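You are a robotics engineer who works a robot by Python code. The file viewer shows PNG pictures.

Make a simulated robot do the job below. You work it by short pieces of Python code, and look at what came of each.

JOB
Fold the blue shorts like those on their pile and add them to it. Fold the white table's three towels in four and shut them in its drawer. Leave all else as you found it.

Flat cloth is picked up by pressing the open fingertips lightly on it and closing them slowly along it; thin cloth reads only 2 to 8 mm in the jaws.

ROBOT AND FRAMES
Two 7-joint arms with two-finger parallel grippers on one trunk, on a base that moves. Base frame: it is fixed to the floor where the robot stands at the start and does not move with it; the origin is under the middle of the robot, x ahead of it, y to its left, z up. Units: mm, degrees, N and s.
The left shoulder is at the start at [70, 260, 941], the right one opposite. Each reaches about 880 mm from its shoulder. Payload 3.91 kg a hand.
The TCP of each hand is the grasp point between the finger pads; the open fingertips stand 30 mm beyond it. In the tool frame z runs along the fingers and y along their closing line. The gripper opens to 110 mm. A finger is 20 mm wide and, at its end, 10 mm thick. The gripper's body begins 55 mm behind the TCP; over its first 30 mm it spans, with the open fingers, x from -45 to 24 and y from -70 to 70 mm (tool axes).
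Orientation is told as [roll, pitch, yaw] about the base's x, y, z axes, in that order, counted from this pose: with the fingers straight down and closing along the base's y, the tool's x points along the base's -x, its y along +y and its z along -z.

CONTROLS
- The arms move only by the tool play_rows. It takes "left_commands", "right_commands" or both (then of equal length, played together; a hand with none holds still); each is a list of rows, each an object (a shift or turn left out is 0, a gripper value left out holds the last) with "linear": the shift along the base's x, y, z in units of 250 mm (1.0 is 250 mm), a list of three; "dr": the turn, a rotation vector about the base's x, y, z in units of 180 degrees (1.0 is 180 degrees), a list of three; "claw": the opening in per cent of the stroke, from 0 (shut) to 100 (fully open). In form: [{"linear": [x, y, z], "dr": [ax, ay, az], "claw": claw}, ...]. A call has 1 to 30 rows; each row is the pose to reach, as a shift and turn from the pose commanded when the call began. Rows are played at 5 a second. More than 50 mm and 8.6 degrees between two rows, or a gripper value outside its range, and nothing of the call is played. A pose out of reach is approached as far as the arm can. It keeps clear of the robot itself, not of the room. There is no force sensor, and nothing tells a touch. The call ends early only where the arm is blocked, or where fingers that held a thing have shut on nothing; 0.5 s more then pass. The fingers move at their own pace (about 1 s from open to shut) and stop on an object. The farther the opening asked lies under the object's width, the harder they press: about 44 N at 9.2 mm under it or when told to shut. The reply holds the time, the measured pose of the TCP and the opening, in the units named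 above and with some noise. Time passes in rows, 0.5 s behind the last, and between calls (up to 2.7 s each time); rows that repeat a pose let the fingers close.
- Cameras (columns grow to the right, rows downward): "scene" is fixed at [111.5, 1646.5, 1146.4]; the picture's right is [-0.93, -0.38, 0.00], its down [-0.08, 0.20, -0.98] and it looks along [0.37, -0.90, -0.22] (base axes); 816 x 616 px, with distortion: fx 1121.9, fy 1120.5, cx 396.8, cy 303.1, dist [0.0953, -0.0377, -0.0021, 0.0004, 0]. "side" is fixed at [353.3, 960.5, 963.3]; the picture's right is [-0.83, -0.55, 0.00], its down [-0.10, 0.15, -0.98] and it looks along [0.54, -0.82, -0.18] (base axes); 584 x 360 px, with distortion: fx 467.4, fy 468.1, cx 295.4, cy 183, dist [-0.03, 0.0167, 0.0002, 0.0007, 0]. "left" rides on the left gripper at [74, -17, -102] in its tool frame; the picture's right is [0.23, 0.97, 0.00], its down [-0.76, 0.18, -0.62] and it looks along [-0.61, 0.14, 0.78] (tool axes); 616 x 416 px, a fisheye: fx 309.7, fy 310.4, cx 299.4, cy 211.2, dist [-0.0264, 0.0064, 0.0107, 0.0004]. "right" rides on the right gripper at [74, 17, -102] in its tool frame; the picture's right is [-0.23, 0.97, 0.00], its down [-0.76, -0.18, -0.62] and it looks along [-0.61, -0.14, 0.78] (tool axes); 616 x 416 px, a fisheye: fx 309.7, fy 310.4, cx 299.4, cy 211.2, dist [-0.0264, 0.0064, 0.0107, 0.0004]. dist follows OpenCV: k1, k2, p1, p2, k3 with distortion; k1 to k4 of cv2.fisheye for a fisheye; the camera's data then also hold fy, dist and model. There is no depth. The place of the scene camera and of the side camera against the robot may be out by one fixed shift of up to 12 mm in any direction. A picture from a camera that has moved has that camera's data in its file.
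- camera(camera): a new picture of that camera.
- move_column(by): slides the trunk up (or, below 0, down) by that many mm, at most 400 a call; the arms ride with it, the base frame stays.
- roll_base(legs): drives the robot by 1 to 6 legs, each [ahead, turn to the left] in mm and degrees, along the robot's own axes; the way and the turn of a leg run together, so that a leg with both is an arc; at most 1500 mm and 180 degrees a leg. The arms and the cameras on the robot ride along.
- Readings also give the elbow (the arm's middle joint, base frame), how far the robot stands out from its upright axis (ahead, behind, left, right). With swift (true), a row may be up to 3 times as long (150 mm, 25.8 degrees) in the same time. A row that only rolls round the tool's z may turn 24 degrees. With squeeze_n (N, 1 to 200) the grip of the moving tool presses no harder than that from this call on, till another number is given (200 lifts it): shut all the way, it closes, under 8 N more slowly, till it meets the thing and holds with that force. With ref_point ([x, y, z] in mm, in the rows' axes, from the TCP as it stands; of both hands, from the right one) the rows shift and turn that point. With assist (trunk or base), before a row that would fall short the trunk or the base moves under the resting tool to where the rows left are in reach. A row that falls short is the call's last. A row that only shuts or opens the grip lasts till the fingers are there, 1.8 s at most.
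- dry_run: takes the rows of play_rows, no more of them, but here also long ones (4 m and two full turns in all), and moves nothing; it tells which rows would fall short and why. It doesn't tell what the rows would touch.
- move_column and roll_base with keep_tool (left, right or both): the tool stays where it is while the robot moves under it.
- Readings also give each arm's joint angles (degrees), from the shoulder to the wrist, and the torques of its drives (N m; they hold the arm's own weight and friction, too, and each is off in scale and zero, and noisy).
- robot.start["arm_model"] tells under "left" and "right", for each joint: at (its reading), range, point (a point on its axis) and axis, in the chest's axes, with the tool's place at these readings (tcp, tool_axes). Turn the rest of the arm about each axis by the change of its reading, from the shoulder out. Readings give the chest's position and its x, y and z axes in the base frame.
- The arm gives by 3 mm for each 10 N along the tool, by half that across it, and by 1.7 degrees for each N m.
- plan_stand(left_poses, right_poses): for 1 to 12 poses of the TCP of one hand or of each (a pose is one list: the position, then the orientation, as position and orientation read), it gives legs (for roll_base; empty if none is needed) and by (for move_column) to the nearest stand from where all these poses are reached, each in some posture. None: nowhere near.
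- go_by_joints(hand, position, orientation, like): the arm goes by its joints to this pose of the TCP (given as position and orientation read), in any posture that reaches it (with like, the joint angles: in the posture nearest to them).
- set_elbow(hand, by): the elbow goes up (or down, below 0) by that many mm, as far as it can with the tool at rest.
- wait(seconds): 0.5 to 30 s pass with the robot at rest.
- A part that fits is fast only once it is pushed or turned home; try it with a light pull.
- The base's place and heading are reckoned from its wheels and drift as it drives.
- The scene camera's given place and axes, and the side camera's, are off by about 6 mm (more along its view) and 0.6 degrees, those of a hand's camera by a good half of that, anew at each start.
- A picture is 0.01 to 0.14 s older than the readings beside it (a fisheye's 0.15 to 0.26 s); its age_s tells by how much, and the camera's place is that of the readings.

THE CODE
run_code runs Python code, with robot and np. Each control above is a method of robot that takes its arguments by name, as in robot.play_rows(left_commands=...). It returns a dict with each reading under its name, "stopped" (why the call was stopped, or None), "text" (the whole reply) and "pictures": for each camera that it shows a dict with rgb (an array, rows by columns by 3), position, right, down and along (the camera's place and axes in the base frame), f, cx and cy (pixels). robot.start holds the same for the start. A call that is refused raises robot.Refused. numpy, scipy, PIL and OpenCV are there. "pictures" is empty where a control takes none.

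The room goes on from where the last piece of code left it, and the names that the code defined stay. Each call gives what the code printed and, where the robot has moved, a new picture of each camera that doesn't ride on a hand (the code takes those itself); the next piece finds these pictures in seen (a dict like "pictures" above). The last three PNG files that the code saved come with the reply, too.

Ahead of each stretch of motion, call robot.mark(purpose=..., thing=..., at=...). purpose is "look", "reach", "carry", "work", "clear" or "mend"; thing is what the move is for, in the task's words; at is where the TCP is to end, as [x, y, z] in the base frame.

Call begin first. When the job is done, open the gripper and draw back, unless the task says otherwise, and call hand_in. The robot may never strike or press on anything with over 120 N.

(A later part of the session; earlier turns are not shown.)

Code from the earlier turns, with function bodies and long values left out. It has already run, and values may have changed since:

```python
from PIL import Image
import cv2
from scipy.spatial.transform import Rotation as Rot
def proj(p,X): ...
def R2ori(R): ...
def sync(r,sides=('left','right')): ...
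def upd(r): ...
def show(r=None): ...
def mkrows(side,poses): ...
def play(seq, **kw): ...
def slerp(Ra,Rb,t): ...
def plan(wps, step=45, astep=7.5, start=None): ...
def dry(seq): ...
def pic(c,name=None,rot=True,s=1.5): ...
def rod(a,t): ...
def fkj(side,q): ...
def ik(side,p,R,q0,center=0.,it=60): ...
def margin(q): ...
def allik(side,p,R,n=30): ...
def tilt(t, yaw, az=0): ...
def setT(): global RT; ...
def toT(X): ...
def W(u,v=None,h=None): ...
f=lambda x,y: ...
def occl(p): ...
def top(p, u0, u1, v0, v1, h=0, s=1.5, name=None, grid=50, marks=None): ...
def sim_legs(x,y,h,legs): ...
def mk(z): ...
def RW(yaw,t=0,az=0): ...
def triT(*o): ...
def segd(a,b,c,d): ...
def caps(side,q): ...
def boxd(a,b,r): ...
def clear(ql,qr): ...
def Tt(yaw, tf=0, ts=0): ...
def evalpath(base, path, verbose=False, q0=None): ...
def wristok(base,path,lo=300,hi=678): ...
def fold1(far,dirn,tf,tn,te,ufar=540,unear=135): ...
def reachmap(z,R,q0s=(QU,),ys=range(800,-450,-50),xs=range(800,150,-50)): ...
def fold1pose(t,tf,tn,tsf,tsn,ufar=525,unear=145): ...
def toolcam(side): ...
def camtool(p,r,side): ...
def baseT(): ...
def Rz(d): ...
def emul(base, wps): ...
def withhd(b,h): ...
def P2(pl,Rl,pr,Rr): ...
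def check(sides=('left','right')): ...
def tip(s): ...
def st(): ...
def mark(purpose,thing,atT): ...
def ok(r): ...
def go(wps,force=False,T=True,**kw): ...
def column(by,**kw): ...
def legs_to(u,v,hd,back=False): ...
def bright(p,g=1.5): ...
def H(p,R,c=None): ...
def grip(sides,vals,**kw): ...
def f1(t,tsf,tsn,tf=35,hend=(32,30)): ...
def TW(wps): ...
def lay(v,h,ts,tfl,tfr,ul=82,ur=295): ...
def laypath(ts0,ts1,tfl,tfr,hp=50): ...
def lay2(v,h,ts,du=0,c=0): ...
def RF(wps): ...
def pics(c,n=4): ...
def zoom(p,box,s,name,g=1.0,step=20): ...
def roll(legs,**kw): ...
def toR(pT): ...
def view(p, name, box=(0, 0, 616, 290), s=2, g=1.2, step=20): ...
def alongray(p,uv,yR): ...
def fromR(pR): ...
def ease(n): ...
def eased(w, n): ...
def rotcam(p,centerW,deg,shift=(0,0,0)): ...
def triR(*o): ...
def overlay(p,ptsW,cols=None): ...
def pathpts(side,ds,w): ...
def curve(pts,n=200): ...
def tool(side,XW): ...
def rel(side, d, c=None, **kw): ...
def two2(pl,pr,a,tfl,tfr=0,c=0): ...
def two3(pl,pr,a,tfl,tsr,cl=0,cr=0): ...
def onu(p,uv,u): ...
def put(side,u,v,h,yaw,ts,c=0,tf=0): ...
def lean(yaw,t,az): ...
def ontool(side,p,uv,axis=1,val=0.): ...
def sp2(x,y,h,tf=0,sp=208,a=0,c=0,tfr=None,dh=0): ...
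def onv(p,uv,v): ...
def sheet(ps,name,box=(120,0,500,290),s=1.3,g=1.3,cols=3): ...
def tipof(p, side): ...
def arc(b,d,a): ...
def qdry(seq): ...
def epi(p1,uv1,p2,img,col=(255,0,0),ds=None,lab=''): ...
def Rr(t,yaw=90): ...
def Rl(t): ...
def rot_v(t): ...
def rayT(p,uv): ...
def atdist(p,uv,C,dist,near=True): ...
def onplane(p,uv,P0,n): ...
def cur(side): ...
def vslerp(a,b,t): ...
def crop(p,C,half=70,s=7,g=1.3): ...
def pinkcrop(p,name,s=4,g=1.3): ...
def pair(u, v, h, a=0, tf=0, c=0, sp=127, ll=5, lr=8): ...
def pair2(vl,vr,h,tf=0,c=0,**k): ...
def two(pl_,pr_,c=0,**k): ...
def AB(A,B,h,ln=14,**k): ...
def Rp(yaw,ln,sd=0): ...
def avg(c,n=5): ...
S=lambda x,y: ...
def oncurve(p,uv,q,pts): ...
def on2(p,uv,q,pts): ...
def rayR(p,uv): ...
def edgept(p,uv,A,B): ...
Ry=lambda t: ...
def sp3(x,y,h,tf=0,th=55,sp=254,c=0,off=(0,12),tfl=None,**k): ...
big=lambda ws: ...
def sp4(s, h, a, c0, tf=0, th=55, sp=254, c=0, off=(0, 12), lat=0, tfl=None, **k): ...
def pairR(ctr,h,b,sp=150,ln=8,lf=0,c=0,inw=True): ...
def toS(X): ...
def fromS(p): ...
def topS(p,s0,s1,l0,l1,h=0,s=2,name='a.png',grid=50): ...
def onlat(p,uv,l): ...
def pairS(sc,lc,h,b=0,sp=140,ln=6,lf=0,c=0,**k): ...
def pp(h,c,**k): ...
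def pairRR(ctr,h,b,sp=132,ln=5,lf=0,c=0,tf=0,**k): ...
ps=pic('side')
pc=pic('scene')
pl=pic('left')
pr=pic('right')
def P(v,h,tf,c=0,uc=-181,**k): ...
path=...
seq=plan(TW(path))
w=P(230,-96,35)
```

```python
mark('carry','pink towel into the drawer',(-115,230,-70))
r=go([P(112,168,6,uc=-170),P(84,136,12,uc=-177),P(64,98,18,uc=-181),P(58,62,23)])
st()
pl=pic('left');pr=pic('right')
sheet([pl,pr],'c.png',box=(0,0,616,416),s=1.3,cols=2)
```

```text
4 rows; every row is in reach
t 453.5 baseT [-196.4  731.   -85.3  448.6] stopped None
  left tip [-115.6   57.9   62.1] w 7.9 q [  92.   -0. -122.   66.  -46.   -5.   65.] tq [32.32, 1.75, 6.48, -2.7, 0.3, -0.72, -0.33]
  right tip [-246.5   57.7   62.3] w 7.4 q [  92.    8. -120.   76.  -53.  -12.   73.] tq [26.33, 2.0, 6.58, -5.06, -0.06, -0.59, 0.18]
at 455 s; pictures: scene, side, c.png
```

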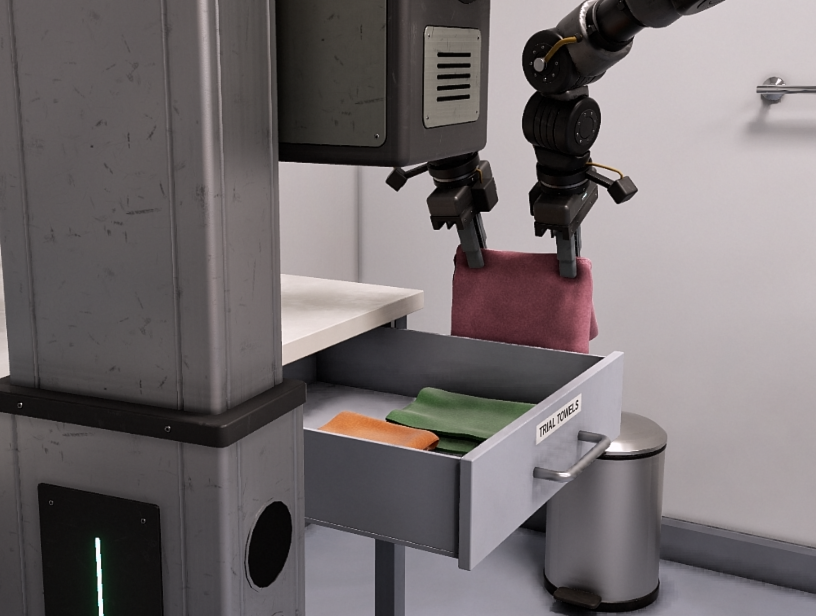

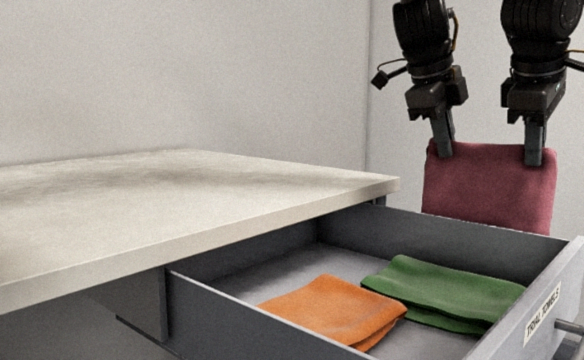

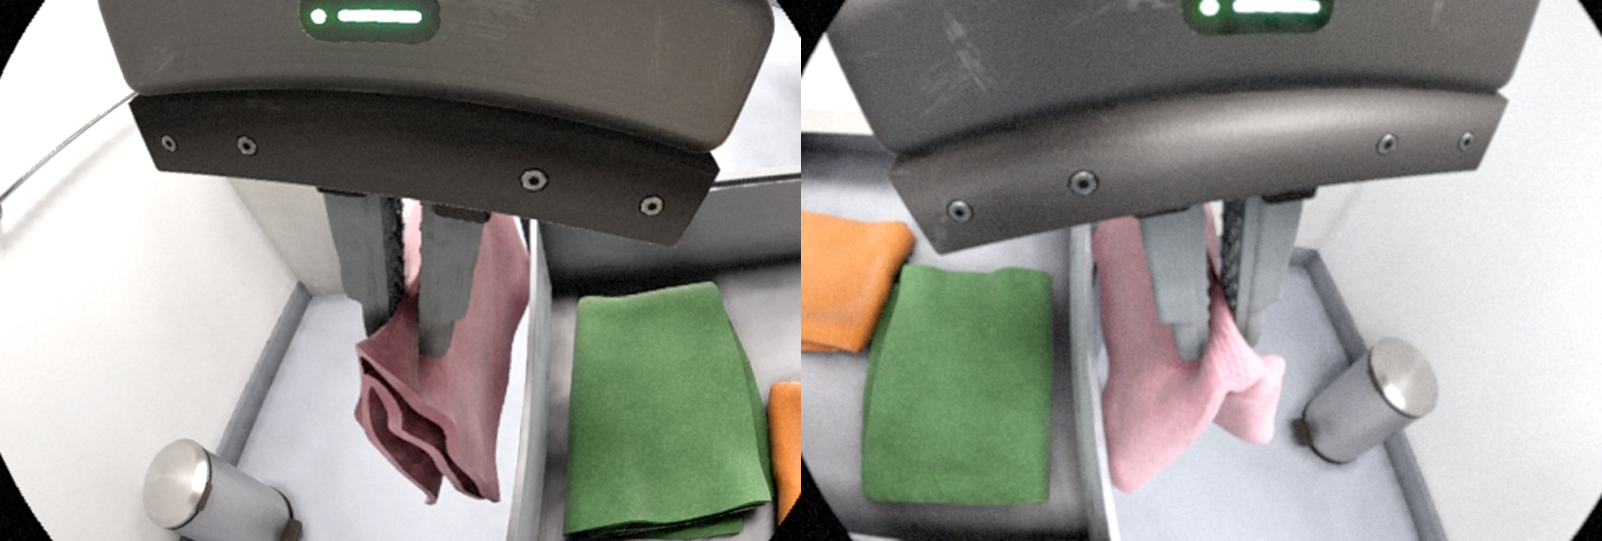

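```python
r=go([P(72,44,25),P(96,30,27),P(124,14,29),P(150,-6,30),P(172,-28,30),P(186,-46,30)])
st()
pl=pic('left');pr=pic('right')
sheet([pl,pr],'c.png',box=(0,0,616,416),s=1.3,cols=2)
zoom(pic('side'),(300,100,584,360),3.5,'a.png',1.3)
```

```text
6 rows; every row is in reach
t 457.8 baseT [-196.3  731.7  -85.3  449.1] stopped None
  left tip [-115.1  186.4  -46.5] w 7.9 q [  79.    6. -125.   91.  -42.  -39.   73.] tq [27.65, 0.61, 7.06, 0.09, 0.23, -0.76, -0.37]
  right tip [-246.5  186.6  -46.2] w 7.4 q [  79.    8. -126.   95.  -50.  -44.   88.] tq [23.59, 1.82, 6.77, -2.56, -0.35, -0.55, 0.16]
at 458 s; pictures: scene, side, c.png, a.png
```

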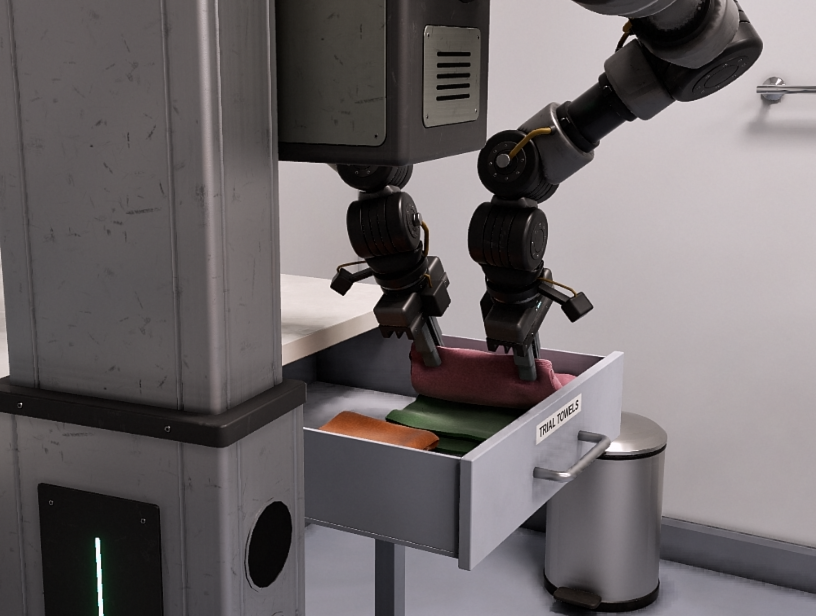

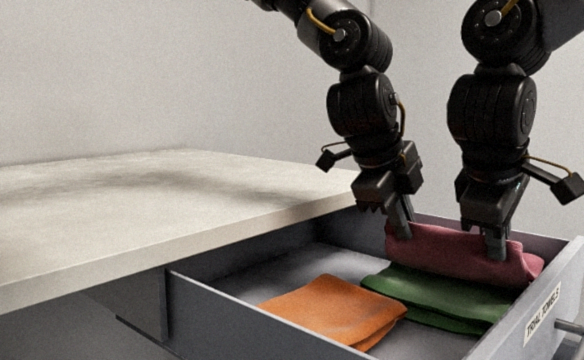

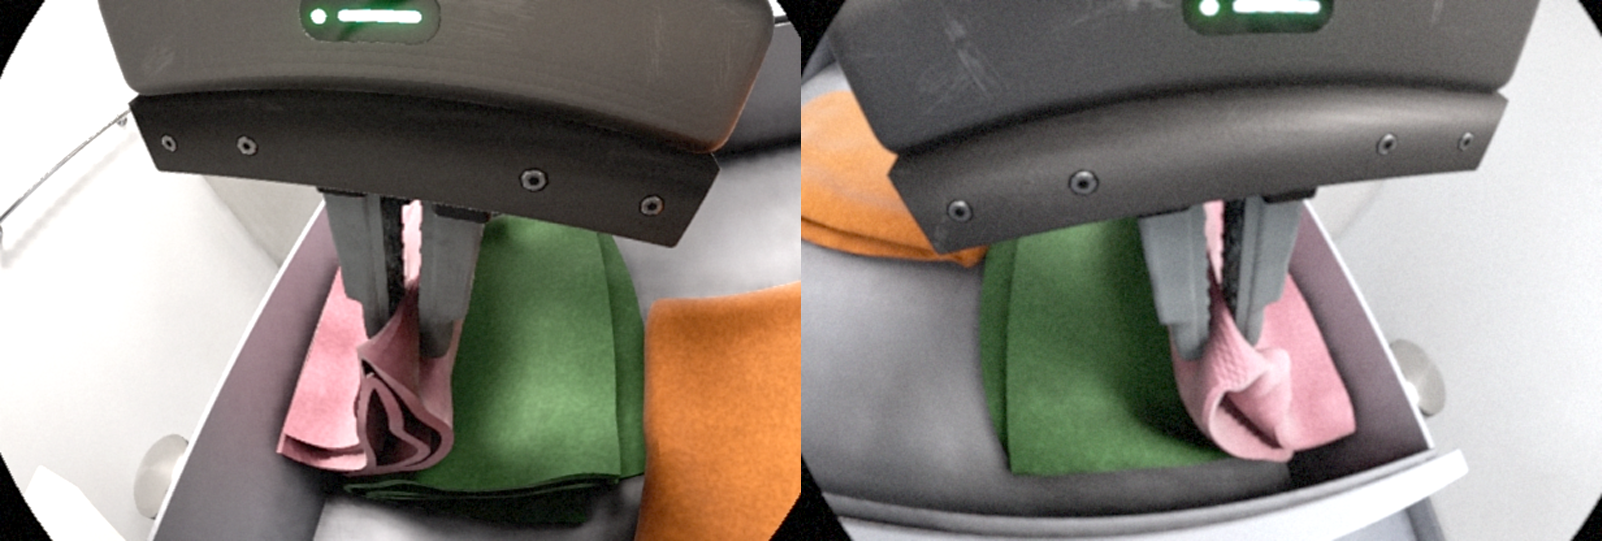

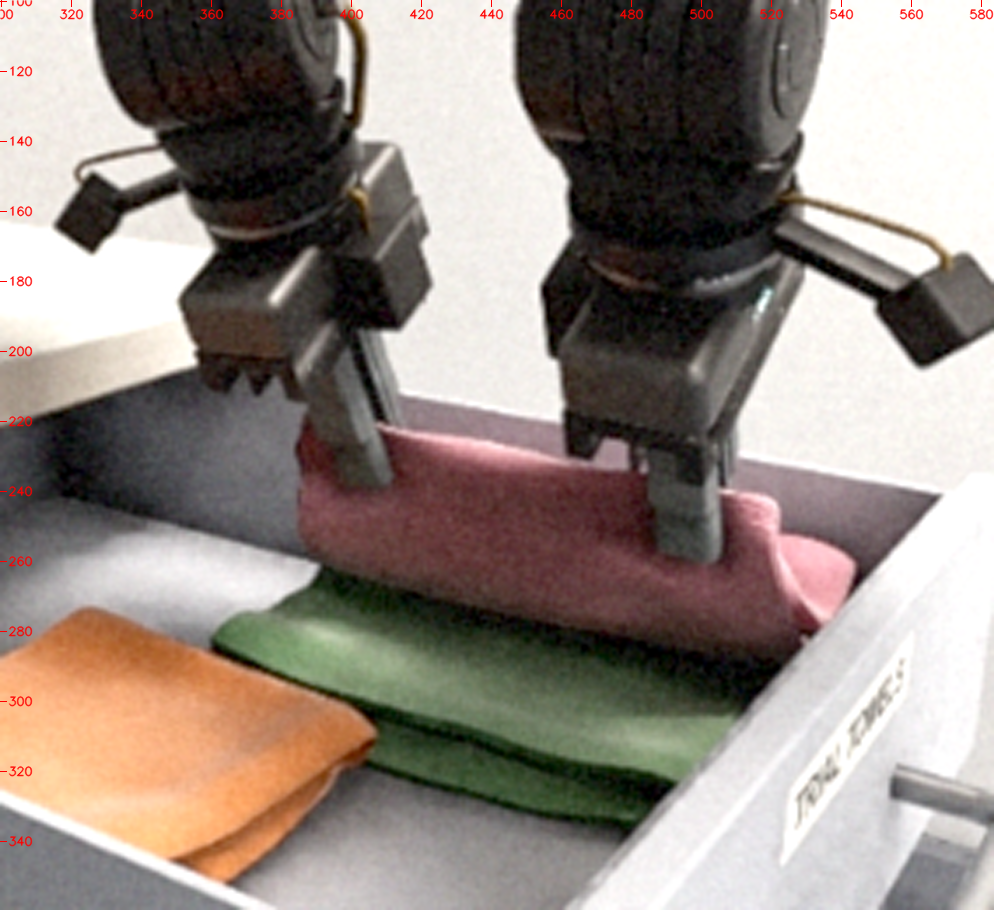

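```python
r=go([P(200,-56,30),P(216,-68,30),P(229,-80,31),P(236,-89,32)])
st()
pl=pic('left');pr=pic('right')
sheet([pl,pr],'c.png',box=(0,0,616,416),s=1.3,cols=2)
zoom(pic('side'),(300,140,584,360),3.5,'a.png',1.3)
zoom(pic('scene'),(320,260,660,500),3,'b.png',1.3)
```

```text
4 rows; every row is in reach
t 459.8 baseT [-196.2  731.8  -85.3  449.1] stopped None
  left tip [-115.6  236.3  -88.7] w 7.9 q [  71.    6. -126.   94.  -38.  -51.   71.] tq [25.13, -0.18, 6.51, 1.81, 0.15, -0.76, -0.3]
  right tip [-247.4  236.4  -88.8] w 7.4 q [  71.    8. -126.   97.  -50.  -55.   90.] tq [20.44, 1.73, 5.45, -1.52, -0.33, -0.6, 0.08]
at 460 s; pictures: scene, side, c.png, a.png, b.png
```

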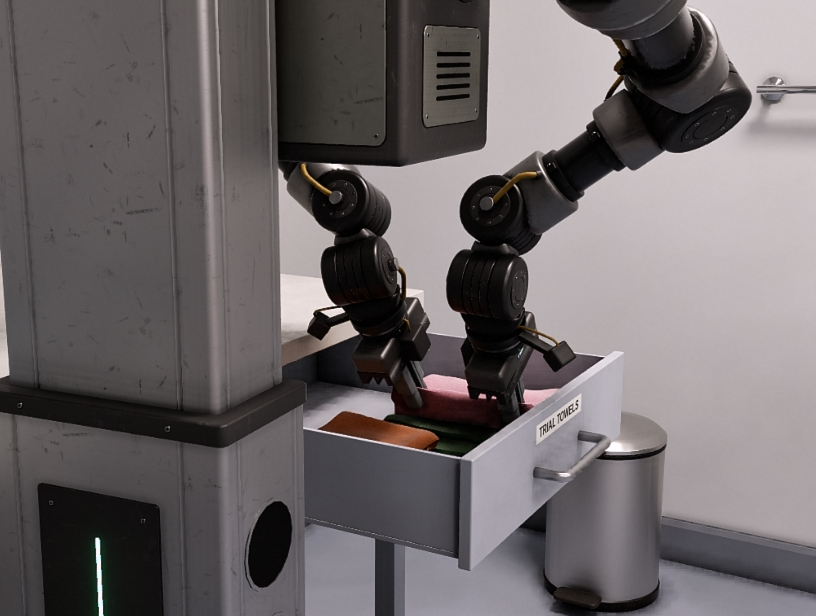

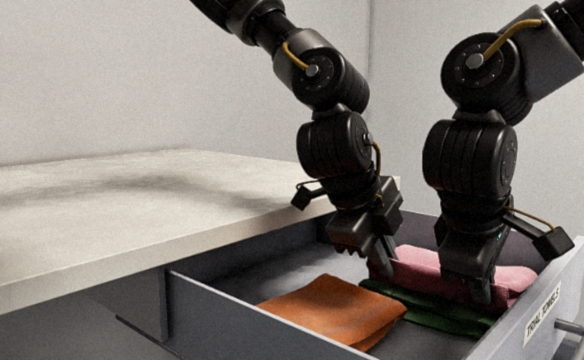

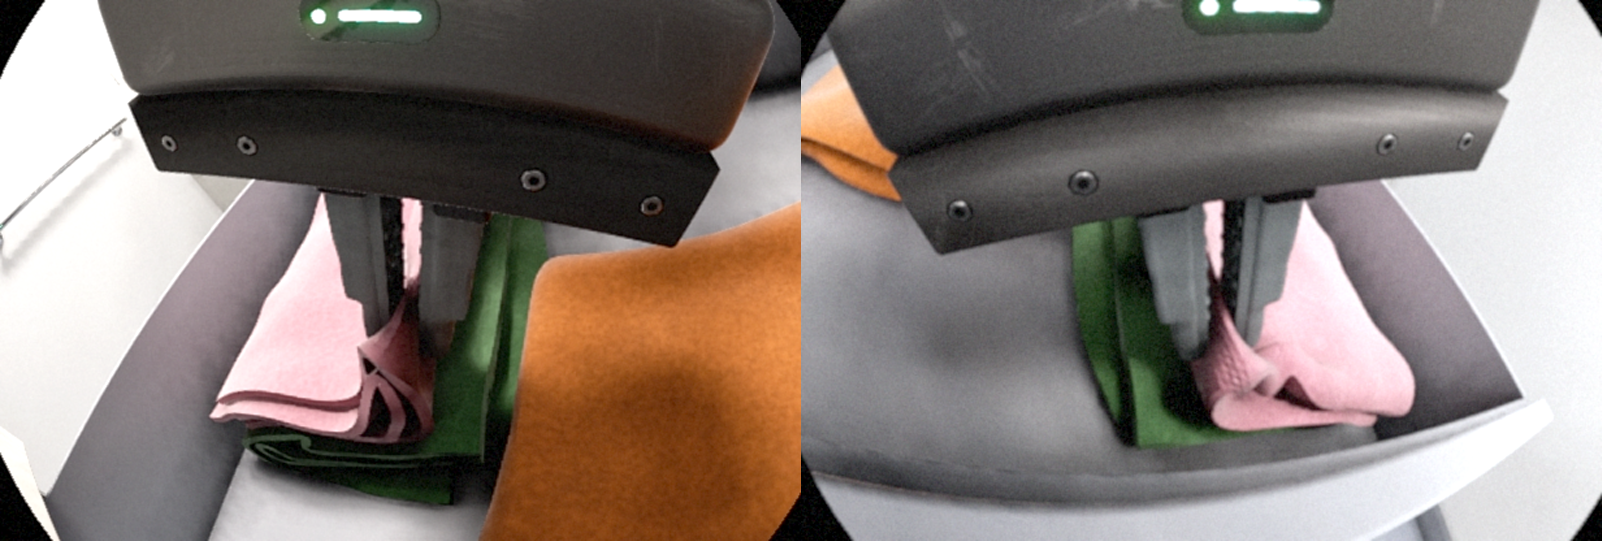

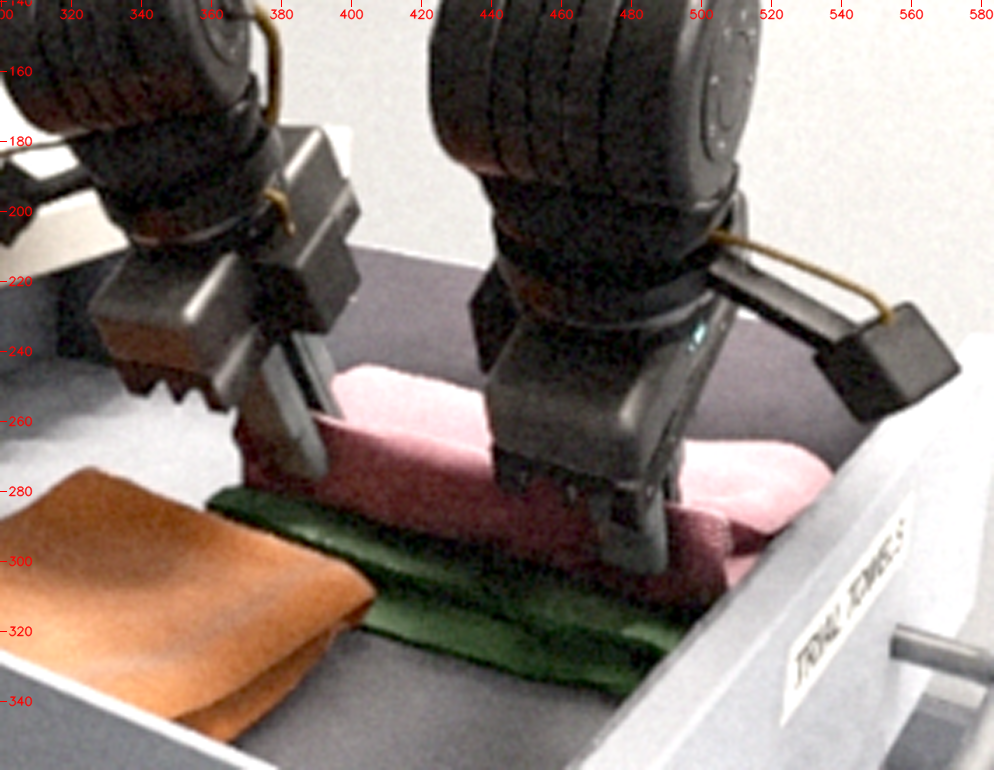

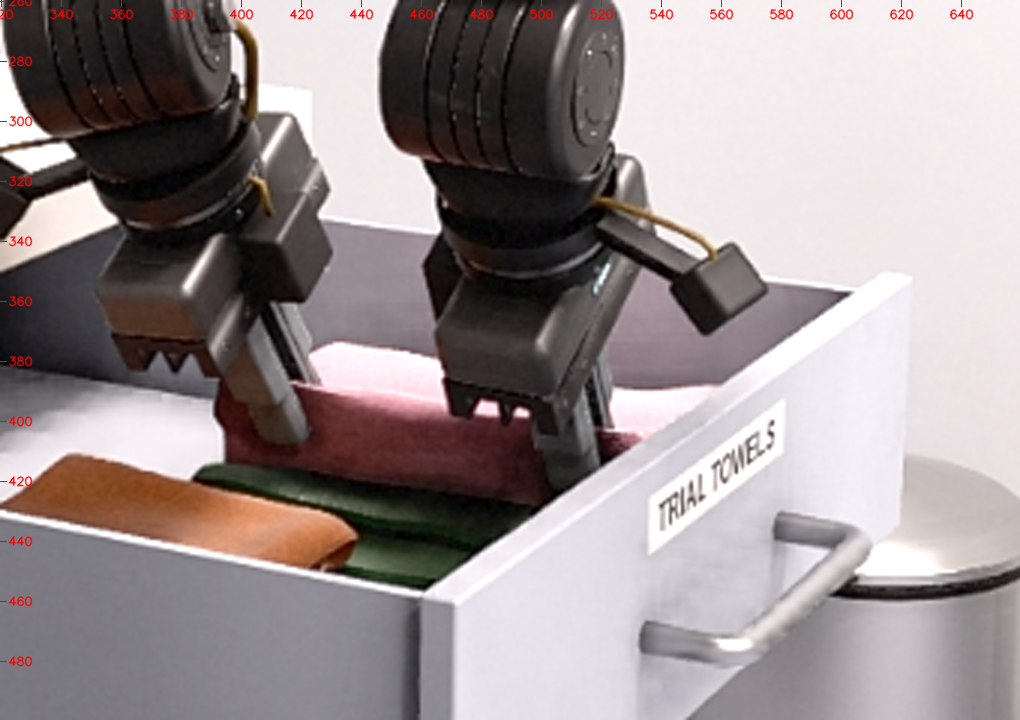

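```python
print(triT((pl,(452,96)),(seen['side'],(395.7,248.6))))
mark('clear','pink towel in the drawer',(-115,300,-20))
r=go([P(236,-89,32,c=24),P(236,-89,32,c=24),P(246,-85,32,c=26),P(260,-80,32,c=26),P(275,-72,31,c=26),P(288,-56,29,c=26)])
st()
pl=pic('left');pr=pic('right')
sheet([pl,pr],'c.png',box=(0,0,616,416),s=1.3,cols=2)
zoom(pic('side'),(300,140,584,360),3.5,'a.png',1.3)
zoom(pic('scene'),(320,260,660,500),3,'b.png',1.3)
```

```text
Traceback (most recent call last):
  File "code208", line 1, in <module>
    print(triT((pl,(452,96)),(seen['side'],(395.7,248.6))))
          ~~~~^^^^^^^^^^^^^^^^^^^^^^^^^^^^^^^^^^^^^^^^^^^^
  File "code16", line 4, in triT
    X,e=tri(*o);return toT(X).round(1),e
        ~~~^^^^
  File "code2", line 43, in tri
    v=ray(p,uv);M=np.eye(3)-np.outer(v,v);A+=M;b+=M@np.array(p['position'])
  File "code2", line 19, in ray
    n=cv2.undistortPoints(uv,K(p),d).reshape(-1,2)
                             ~^^^
TypeError: 'dict' object is not callable
at 460 s; pictures: none, as the robot has not moved
```

```python
def K(p): return np.array([[p['f'],0,p['cx']],[0,p.get('fy',p['f']),p['cy']],[0,0,1.]])
print(triT((pl,(452,96)),(pic('side'),(395.7,248.6))))
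mark('clear','pink towel in the drawer',(-115,290,-30))
r=go([P(236,-89,32,c=24),P(246,-85,32,c=26),P(260,-80,32,c=26),P(275,-72,31,c=26),P(288,-56,29,c=26)])
st()
pl=pic('left');pr=pic('right')
sheet([pl,pr],'c.png',box=(0,0,616,416),s=1.3,cols=2)
zoom(pic('side'),(300,140,584,360),3.5,'a.png',1.3)
zoom(pic('scene'),(320,260,660,500),3,'b.png',1.3)
```

```text
(array([-64.7, 163.2, -75.7]), [8.6, 2.9])
5 rows; every row is in reach
t 462.1 baseT [-196.1  732.3  -85.3  448. ] stopped None
  left tip [-114.6  288.3  -55.7] w 29.0 q [  71.    8. -120.  106.  -57.  -56.   86.] tq [24.02, -2.37, 7.4, 2.27, 0.32, -0.59, -0.36]
  right tip [-247.6  288.5  -55.4] w 29.4 q [  70.    7. -119.  108.  -73.  -58.  110.] tq [19.67, -0.33, 6.48, -0.79, -0.32, -0.29, 0.17]
at 462 s; pictures: scene, side, c.png, a.png, b.png
```

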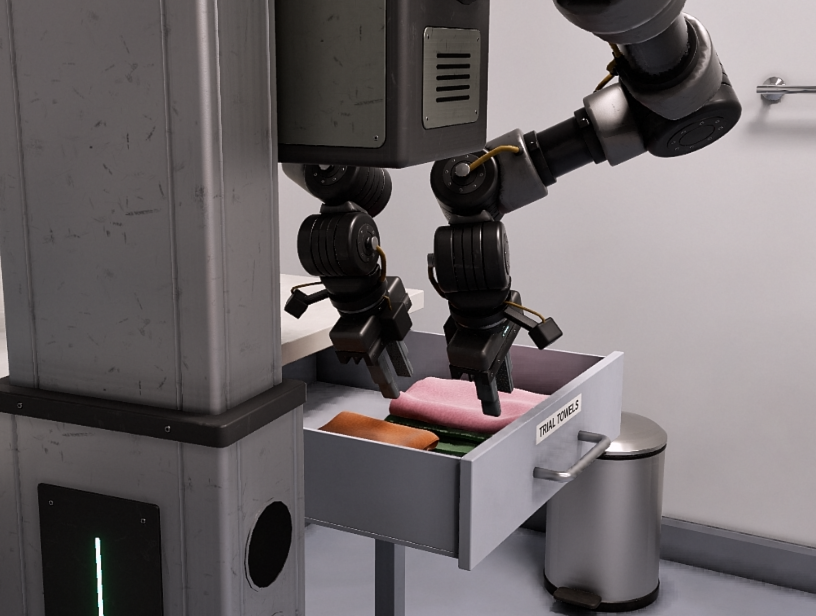

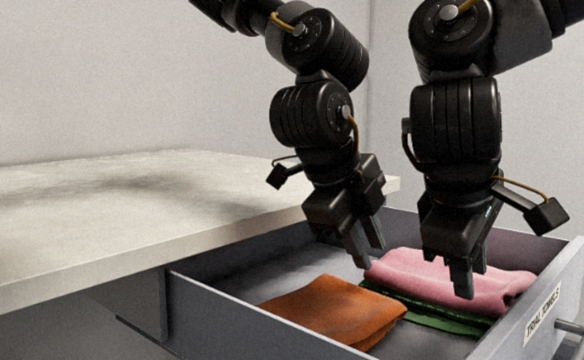

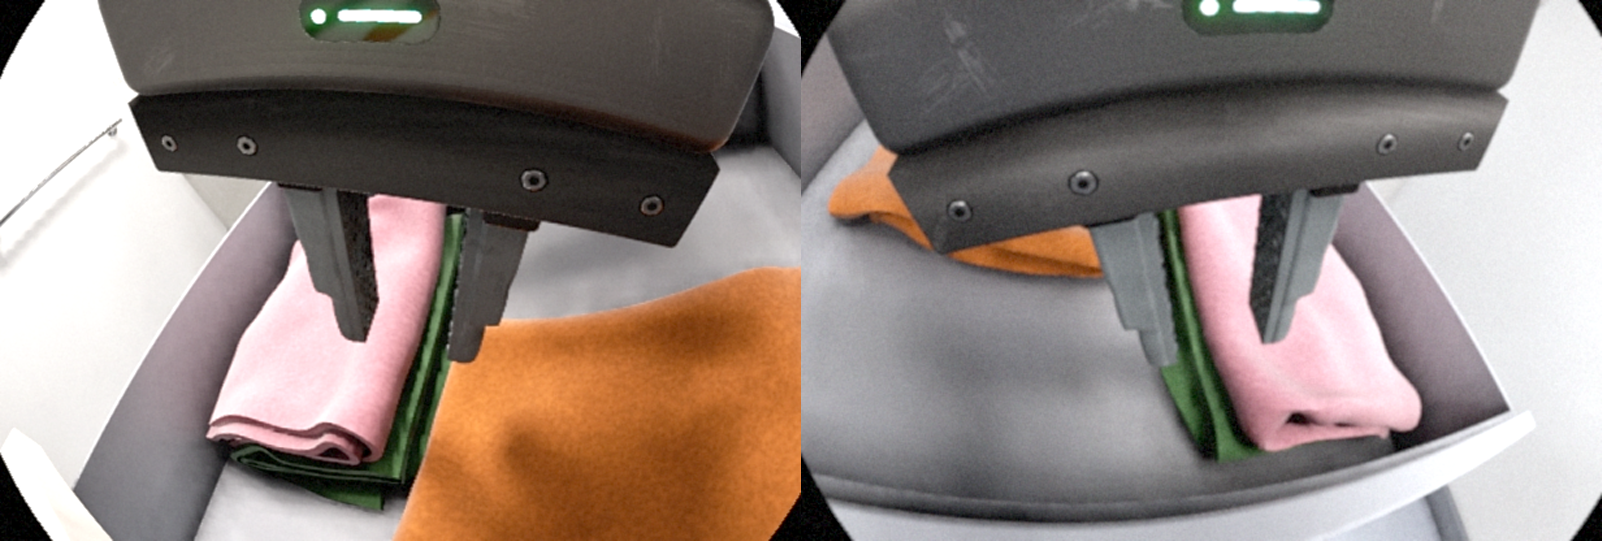

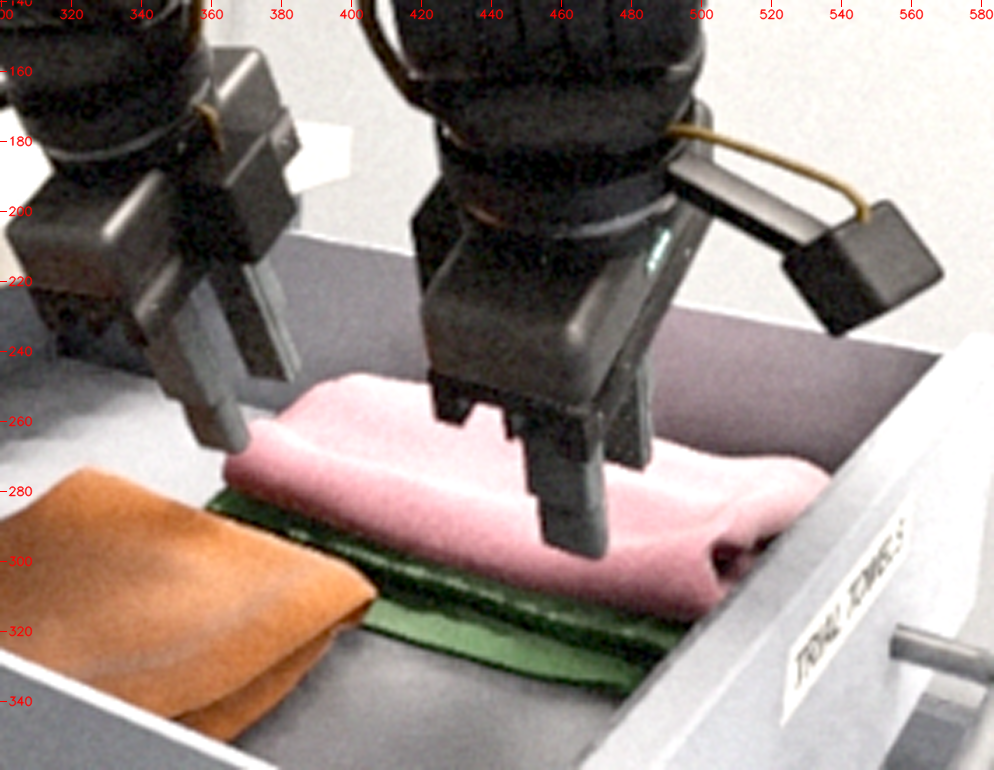

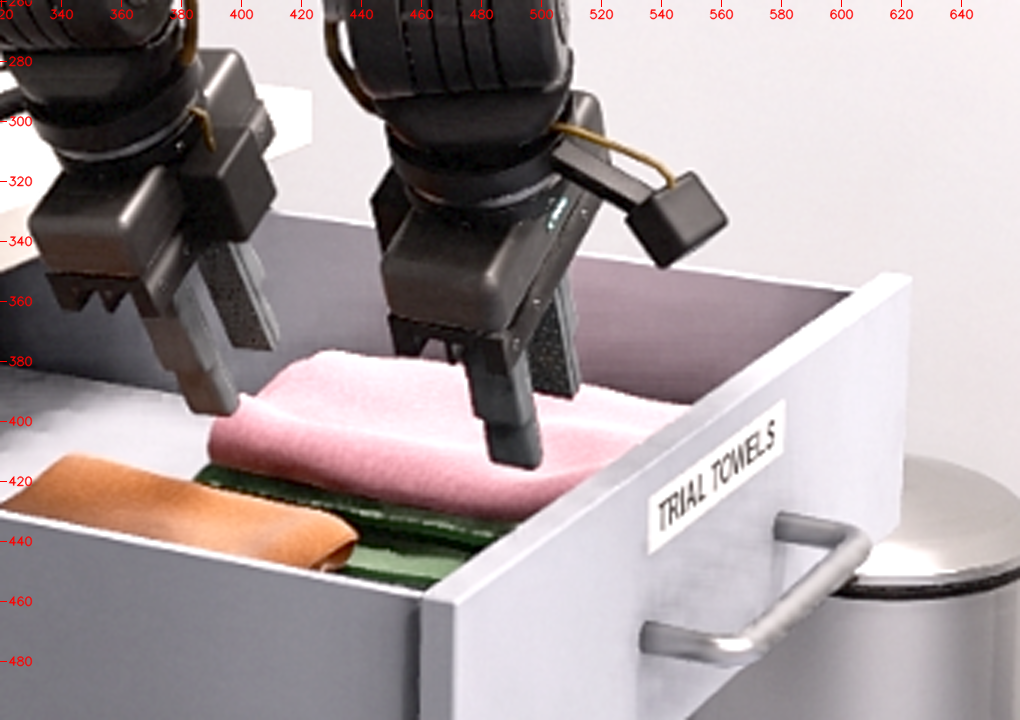

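```python
al=avg('left',6);ar=avg('right',6);as_=avg('side',6)
view(al,'a.png',box=(280,10,520,270),s=4,g=1.0)
view(ar,'b.png',box=(100,40,360,270),s=4,g=1.0)
zoom(as_,(340,210,584,360),4.5,'c.png',1.2)
```

```text
at 462 s; pictures: a.png, b.png, c.png
```

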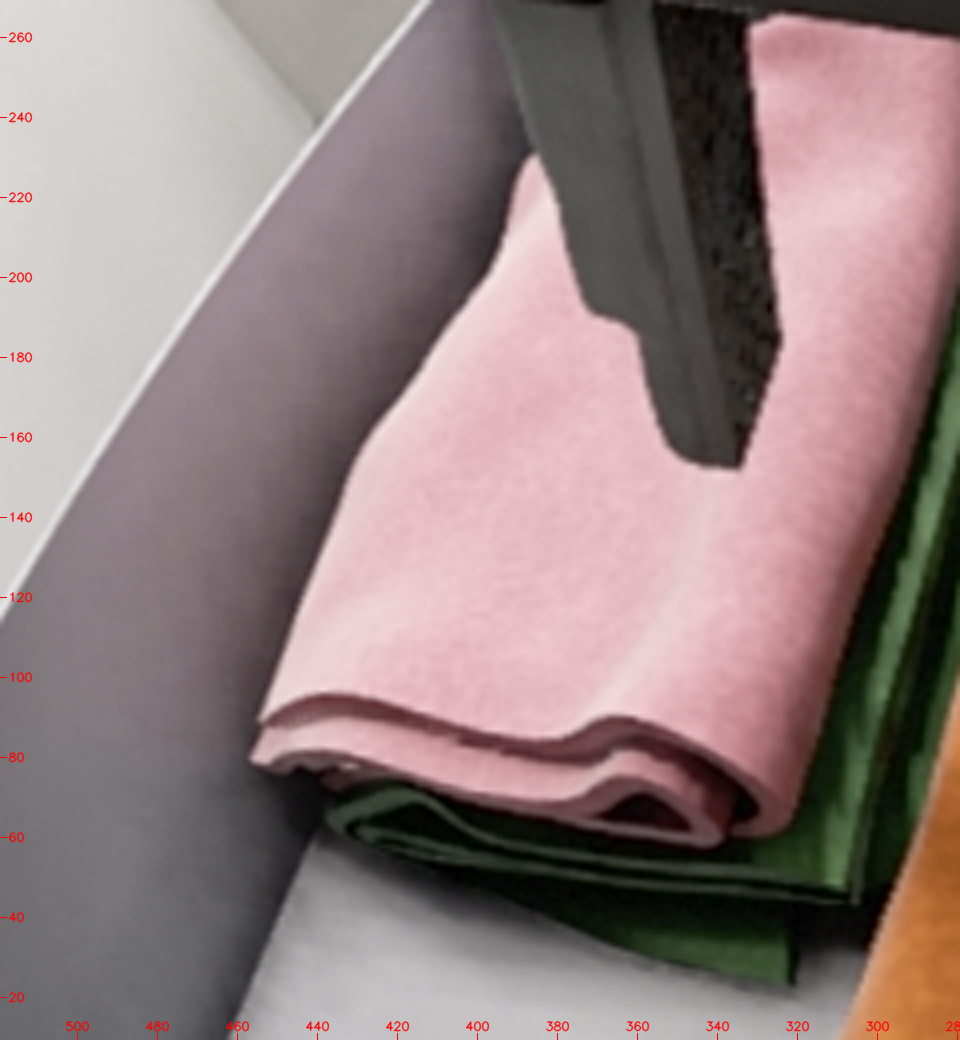

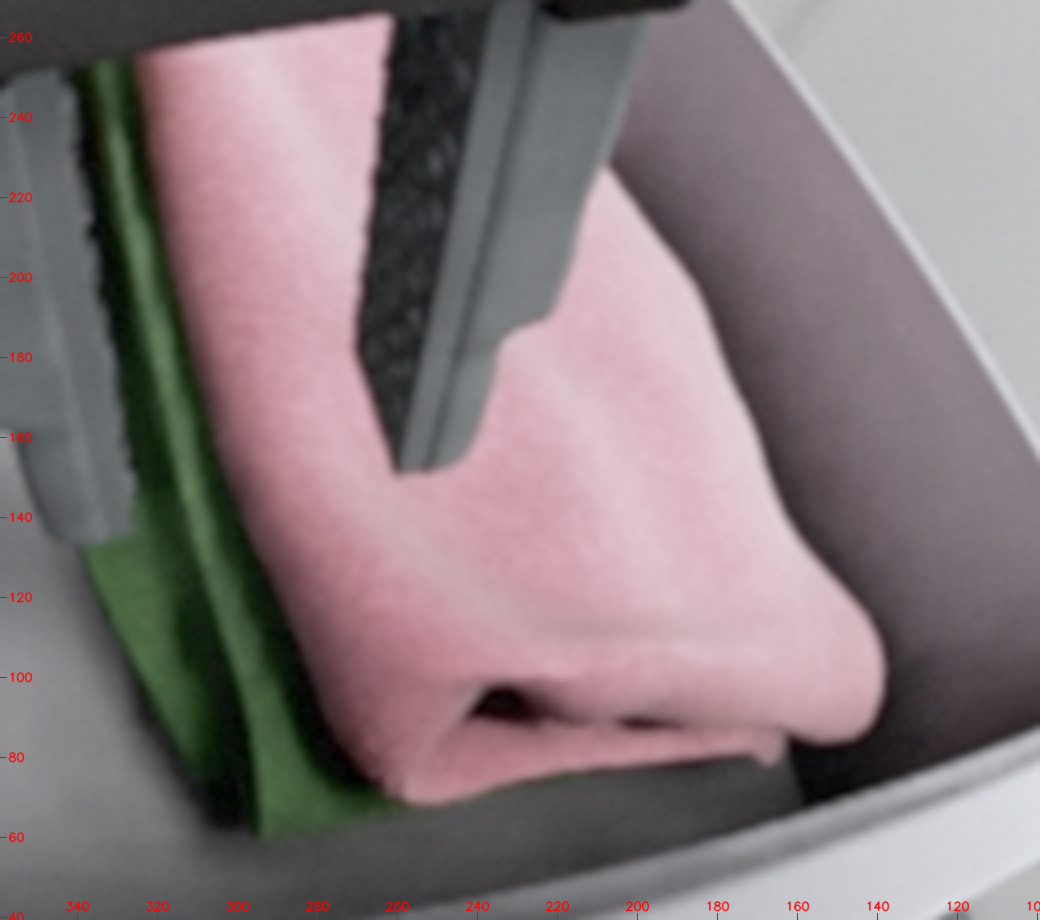

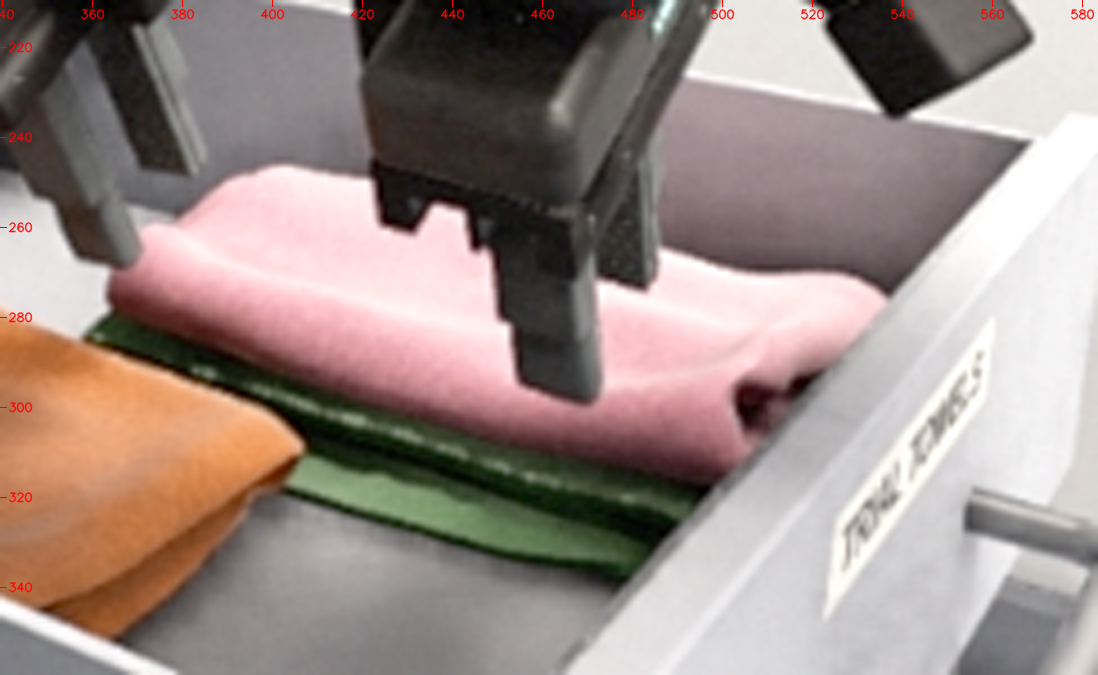

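```python
Rh=Tt(90,65,0)
pL,RL=cur('left');pR,RR=cur('right')
RLp=Rz(-90)@Ry(15)@Tt(-90,0,0) if False else pair(0,0,0,-90,15,0,132,0,0)['left'][1]
def mid(t): return slerp(RR,Rh,t)
ap=-Rh[:,2]
grip=np.array([-347,303,-106.5])
way=[{'left':H((-112,300,-15),slerp(RL,RLp,.15),35),'right':H((-255,296,-15),mid(.04),28)},
     {'left':H((-100,322,30),slerp(RL,RLp,.35),50),'right':H((-285,300,15),mid(.16),30)},
     {'left':H((-70,355,85),slerp(RL,RLp,.6),75),'right':H((-345,303,22),mid(.4),34)},
     {'left':H((-30,390,130),slerp(RL,RLp,.85),95),'right':H((-395,303,-5),mid(.68),38)},
     {'left':H((-10,405,150),RLp,100),'right':H((-415,303,-50),mid(.9),40)},
     {'right':H(grip+55*ap,Rh,40)}]
rest=[{'right':H(grip,Rh,40)},{'right':H(grip+[331,0,0],Rh,0)},{'right':H(grip+[331,0,0]+100*ap,Rh,40)}]
s1=plan(TW(way));print(len(s1['right']),qdry(s1))
s2=plan(TW(way+rest));print(len(s2['right']))
print(qdry(s2) if len(s2['right'])<=30 else big(way+rest))
asc=avg('scene',4)
im=dict(asc);q=asc['rgb'].copy()
pts=[(-361,237,-100),(-361,369,-100),(-325,237,-100),(-325,369,-100),(-325,545,-35),(-325,67,-35),(2,0,0),(2,0,-27)]
big_=cv2.resize(bright(asc,1.1)['rgb'][270:580,380:660],None,fx=3.5,fy=3.5,interpolation=cv2.INTER_CUBIC)
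for X in pts:
    x,y=proj(asc,W(X));cv2.drawMarker(big_,(int((x-380+.5)*3.5),int((y-270+.5)*3.5)),(255,0,0),cv2.MARKER_CROSS,12,1)
Image.fromarray(big_).save('a.png')
```

```text
15 left hand would fall short: row 10, 11, 12, 13, 14, 15 (row 10: joint 3, 4 at its end (1 is at the shoulder); short by 16.0 mm and 1.0 degrees; the last pose is in reach with the trunk moved by 100.0 mm; with assist the robot looks for a place from which the rows are in reach)
28
left hand would fall short: row 10, 11, 12, 13, 14, 15, 16, 17, 18, 19, 20, 21, 22, 23, 24, 25, 26, 27, 28 (row 10: joint 3, 4 at its end (1 is at the shoulder); short by 16.0 mm and 1.0 degrees; the last pose is in reach with the trunk moved by 100.0 mm; with assist the robot looks for a place from which the rows are in reach)
at 462 s; pictures: scene, side, a.png
```

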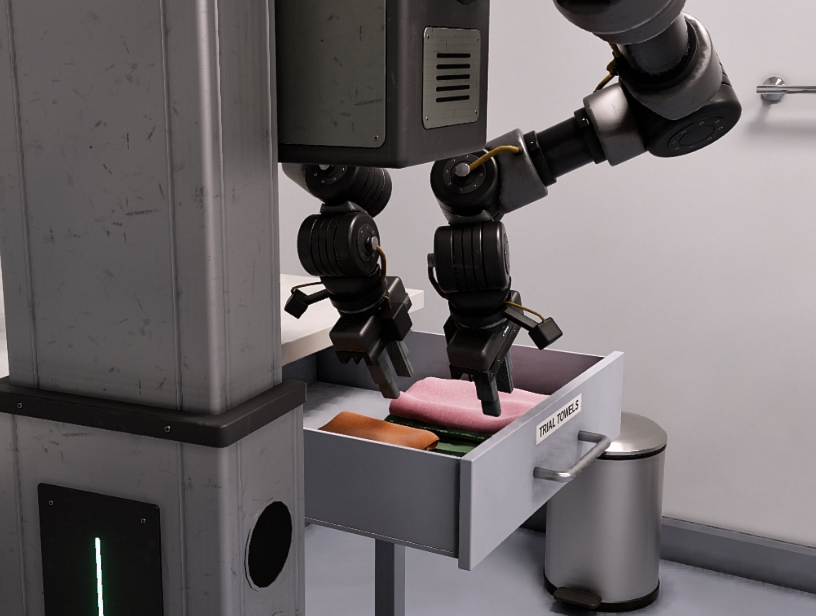

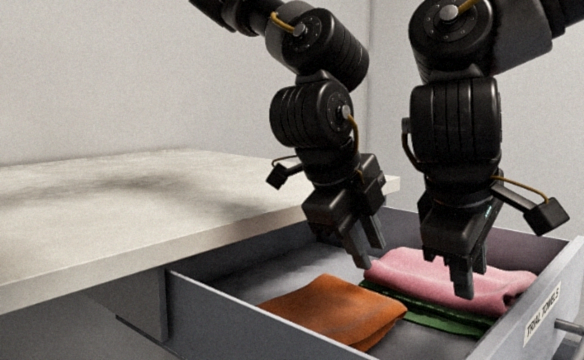

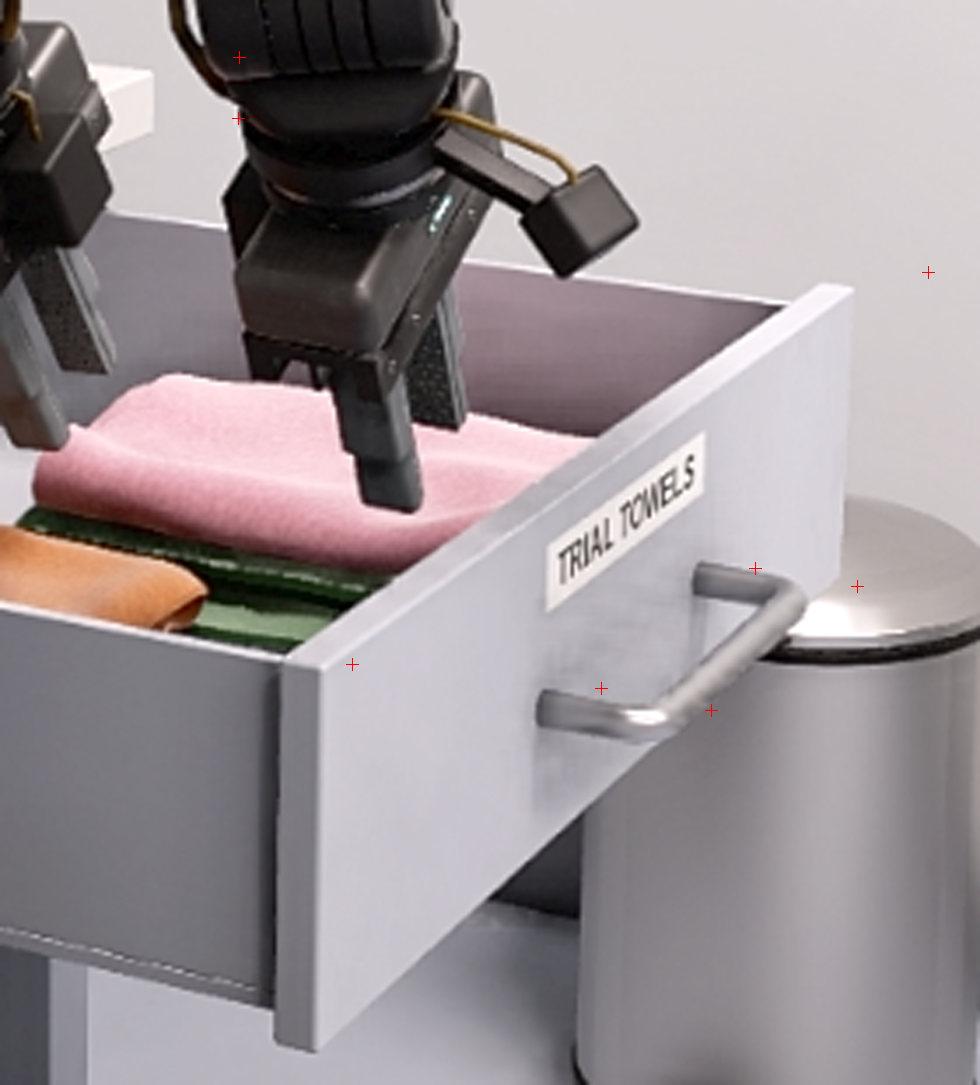

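```python
way=[{'left':H((-112,294,-15),slerp(RL,RLp,.15),35),'right':H((-255,296,-15),mid(.04),28)},
     {'left':H((-100,297,27),slerp(RL,RLp,.35),50),'right':H((-285,300,15),mid(.16),30)},
     {'left':H((-55,298,80),slerp(RL,RLp,.6),75),'right':H((-345,303,22),mid(.4),34)},
     {'left':H((10,300,112),slerp(RL,RLp,.85),95),'right':H((-395,303,-5),mid(.68),38)},
     {'left':H((55,300,122),RLp,100),'right':H((-415,303,-50),mid(.9),40)},
     {'right':H(grip+55*ap,Rh,40)}]
s1=plan(TW(way),astep=8.3);print(len(s1['right']),qdry(s1))
s2=plan(TW(way+rest),astep=8.3);print(len(s2['right']),qdry(s2))
def ov(p,segs,name,g=1.0):
    im=cv2.resize(bright(p,g)['rgb'],None,fx=2,fy=2,interpolation=cv2.INTER_CUBIC)
    for a,b in segs:
        for t in np.linspace(0,1,25):
            X=W(np.array(a)*(1-t)+np.array(b)*t)
            if (X-p['position'])@np.array(p['along'])<5: continue
            x,y=proj(p,X);cv2.circle(im,(int((x+.5)*2),int((y+.5)*2)),2,(255,0,0),-1)
    Image.fromarray(np.ascontiguousarray(im[::-1,::-1])).save(name)
segs=[((-308,67,-35),(-308,545,-35)),((-325,67,-35),(-325,545,-35)),((-308,90,-43),(2,90,-43)),((2,0,0),(2,400,0)),((2,0,-27),(2,400,-27))]
ov(ar,segs,'a.png');ov(al,segs,'b.png')
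```

```text
15 every row is in reach
28 every row is in reach
at 462 s; pictures: scene, side, a.png, b.png
```

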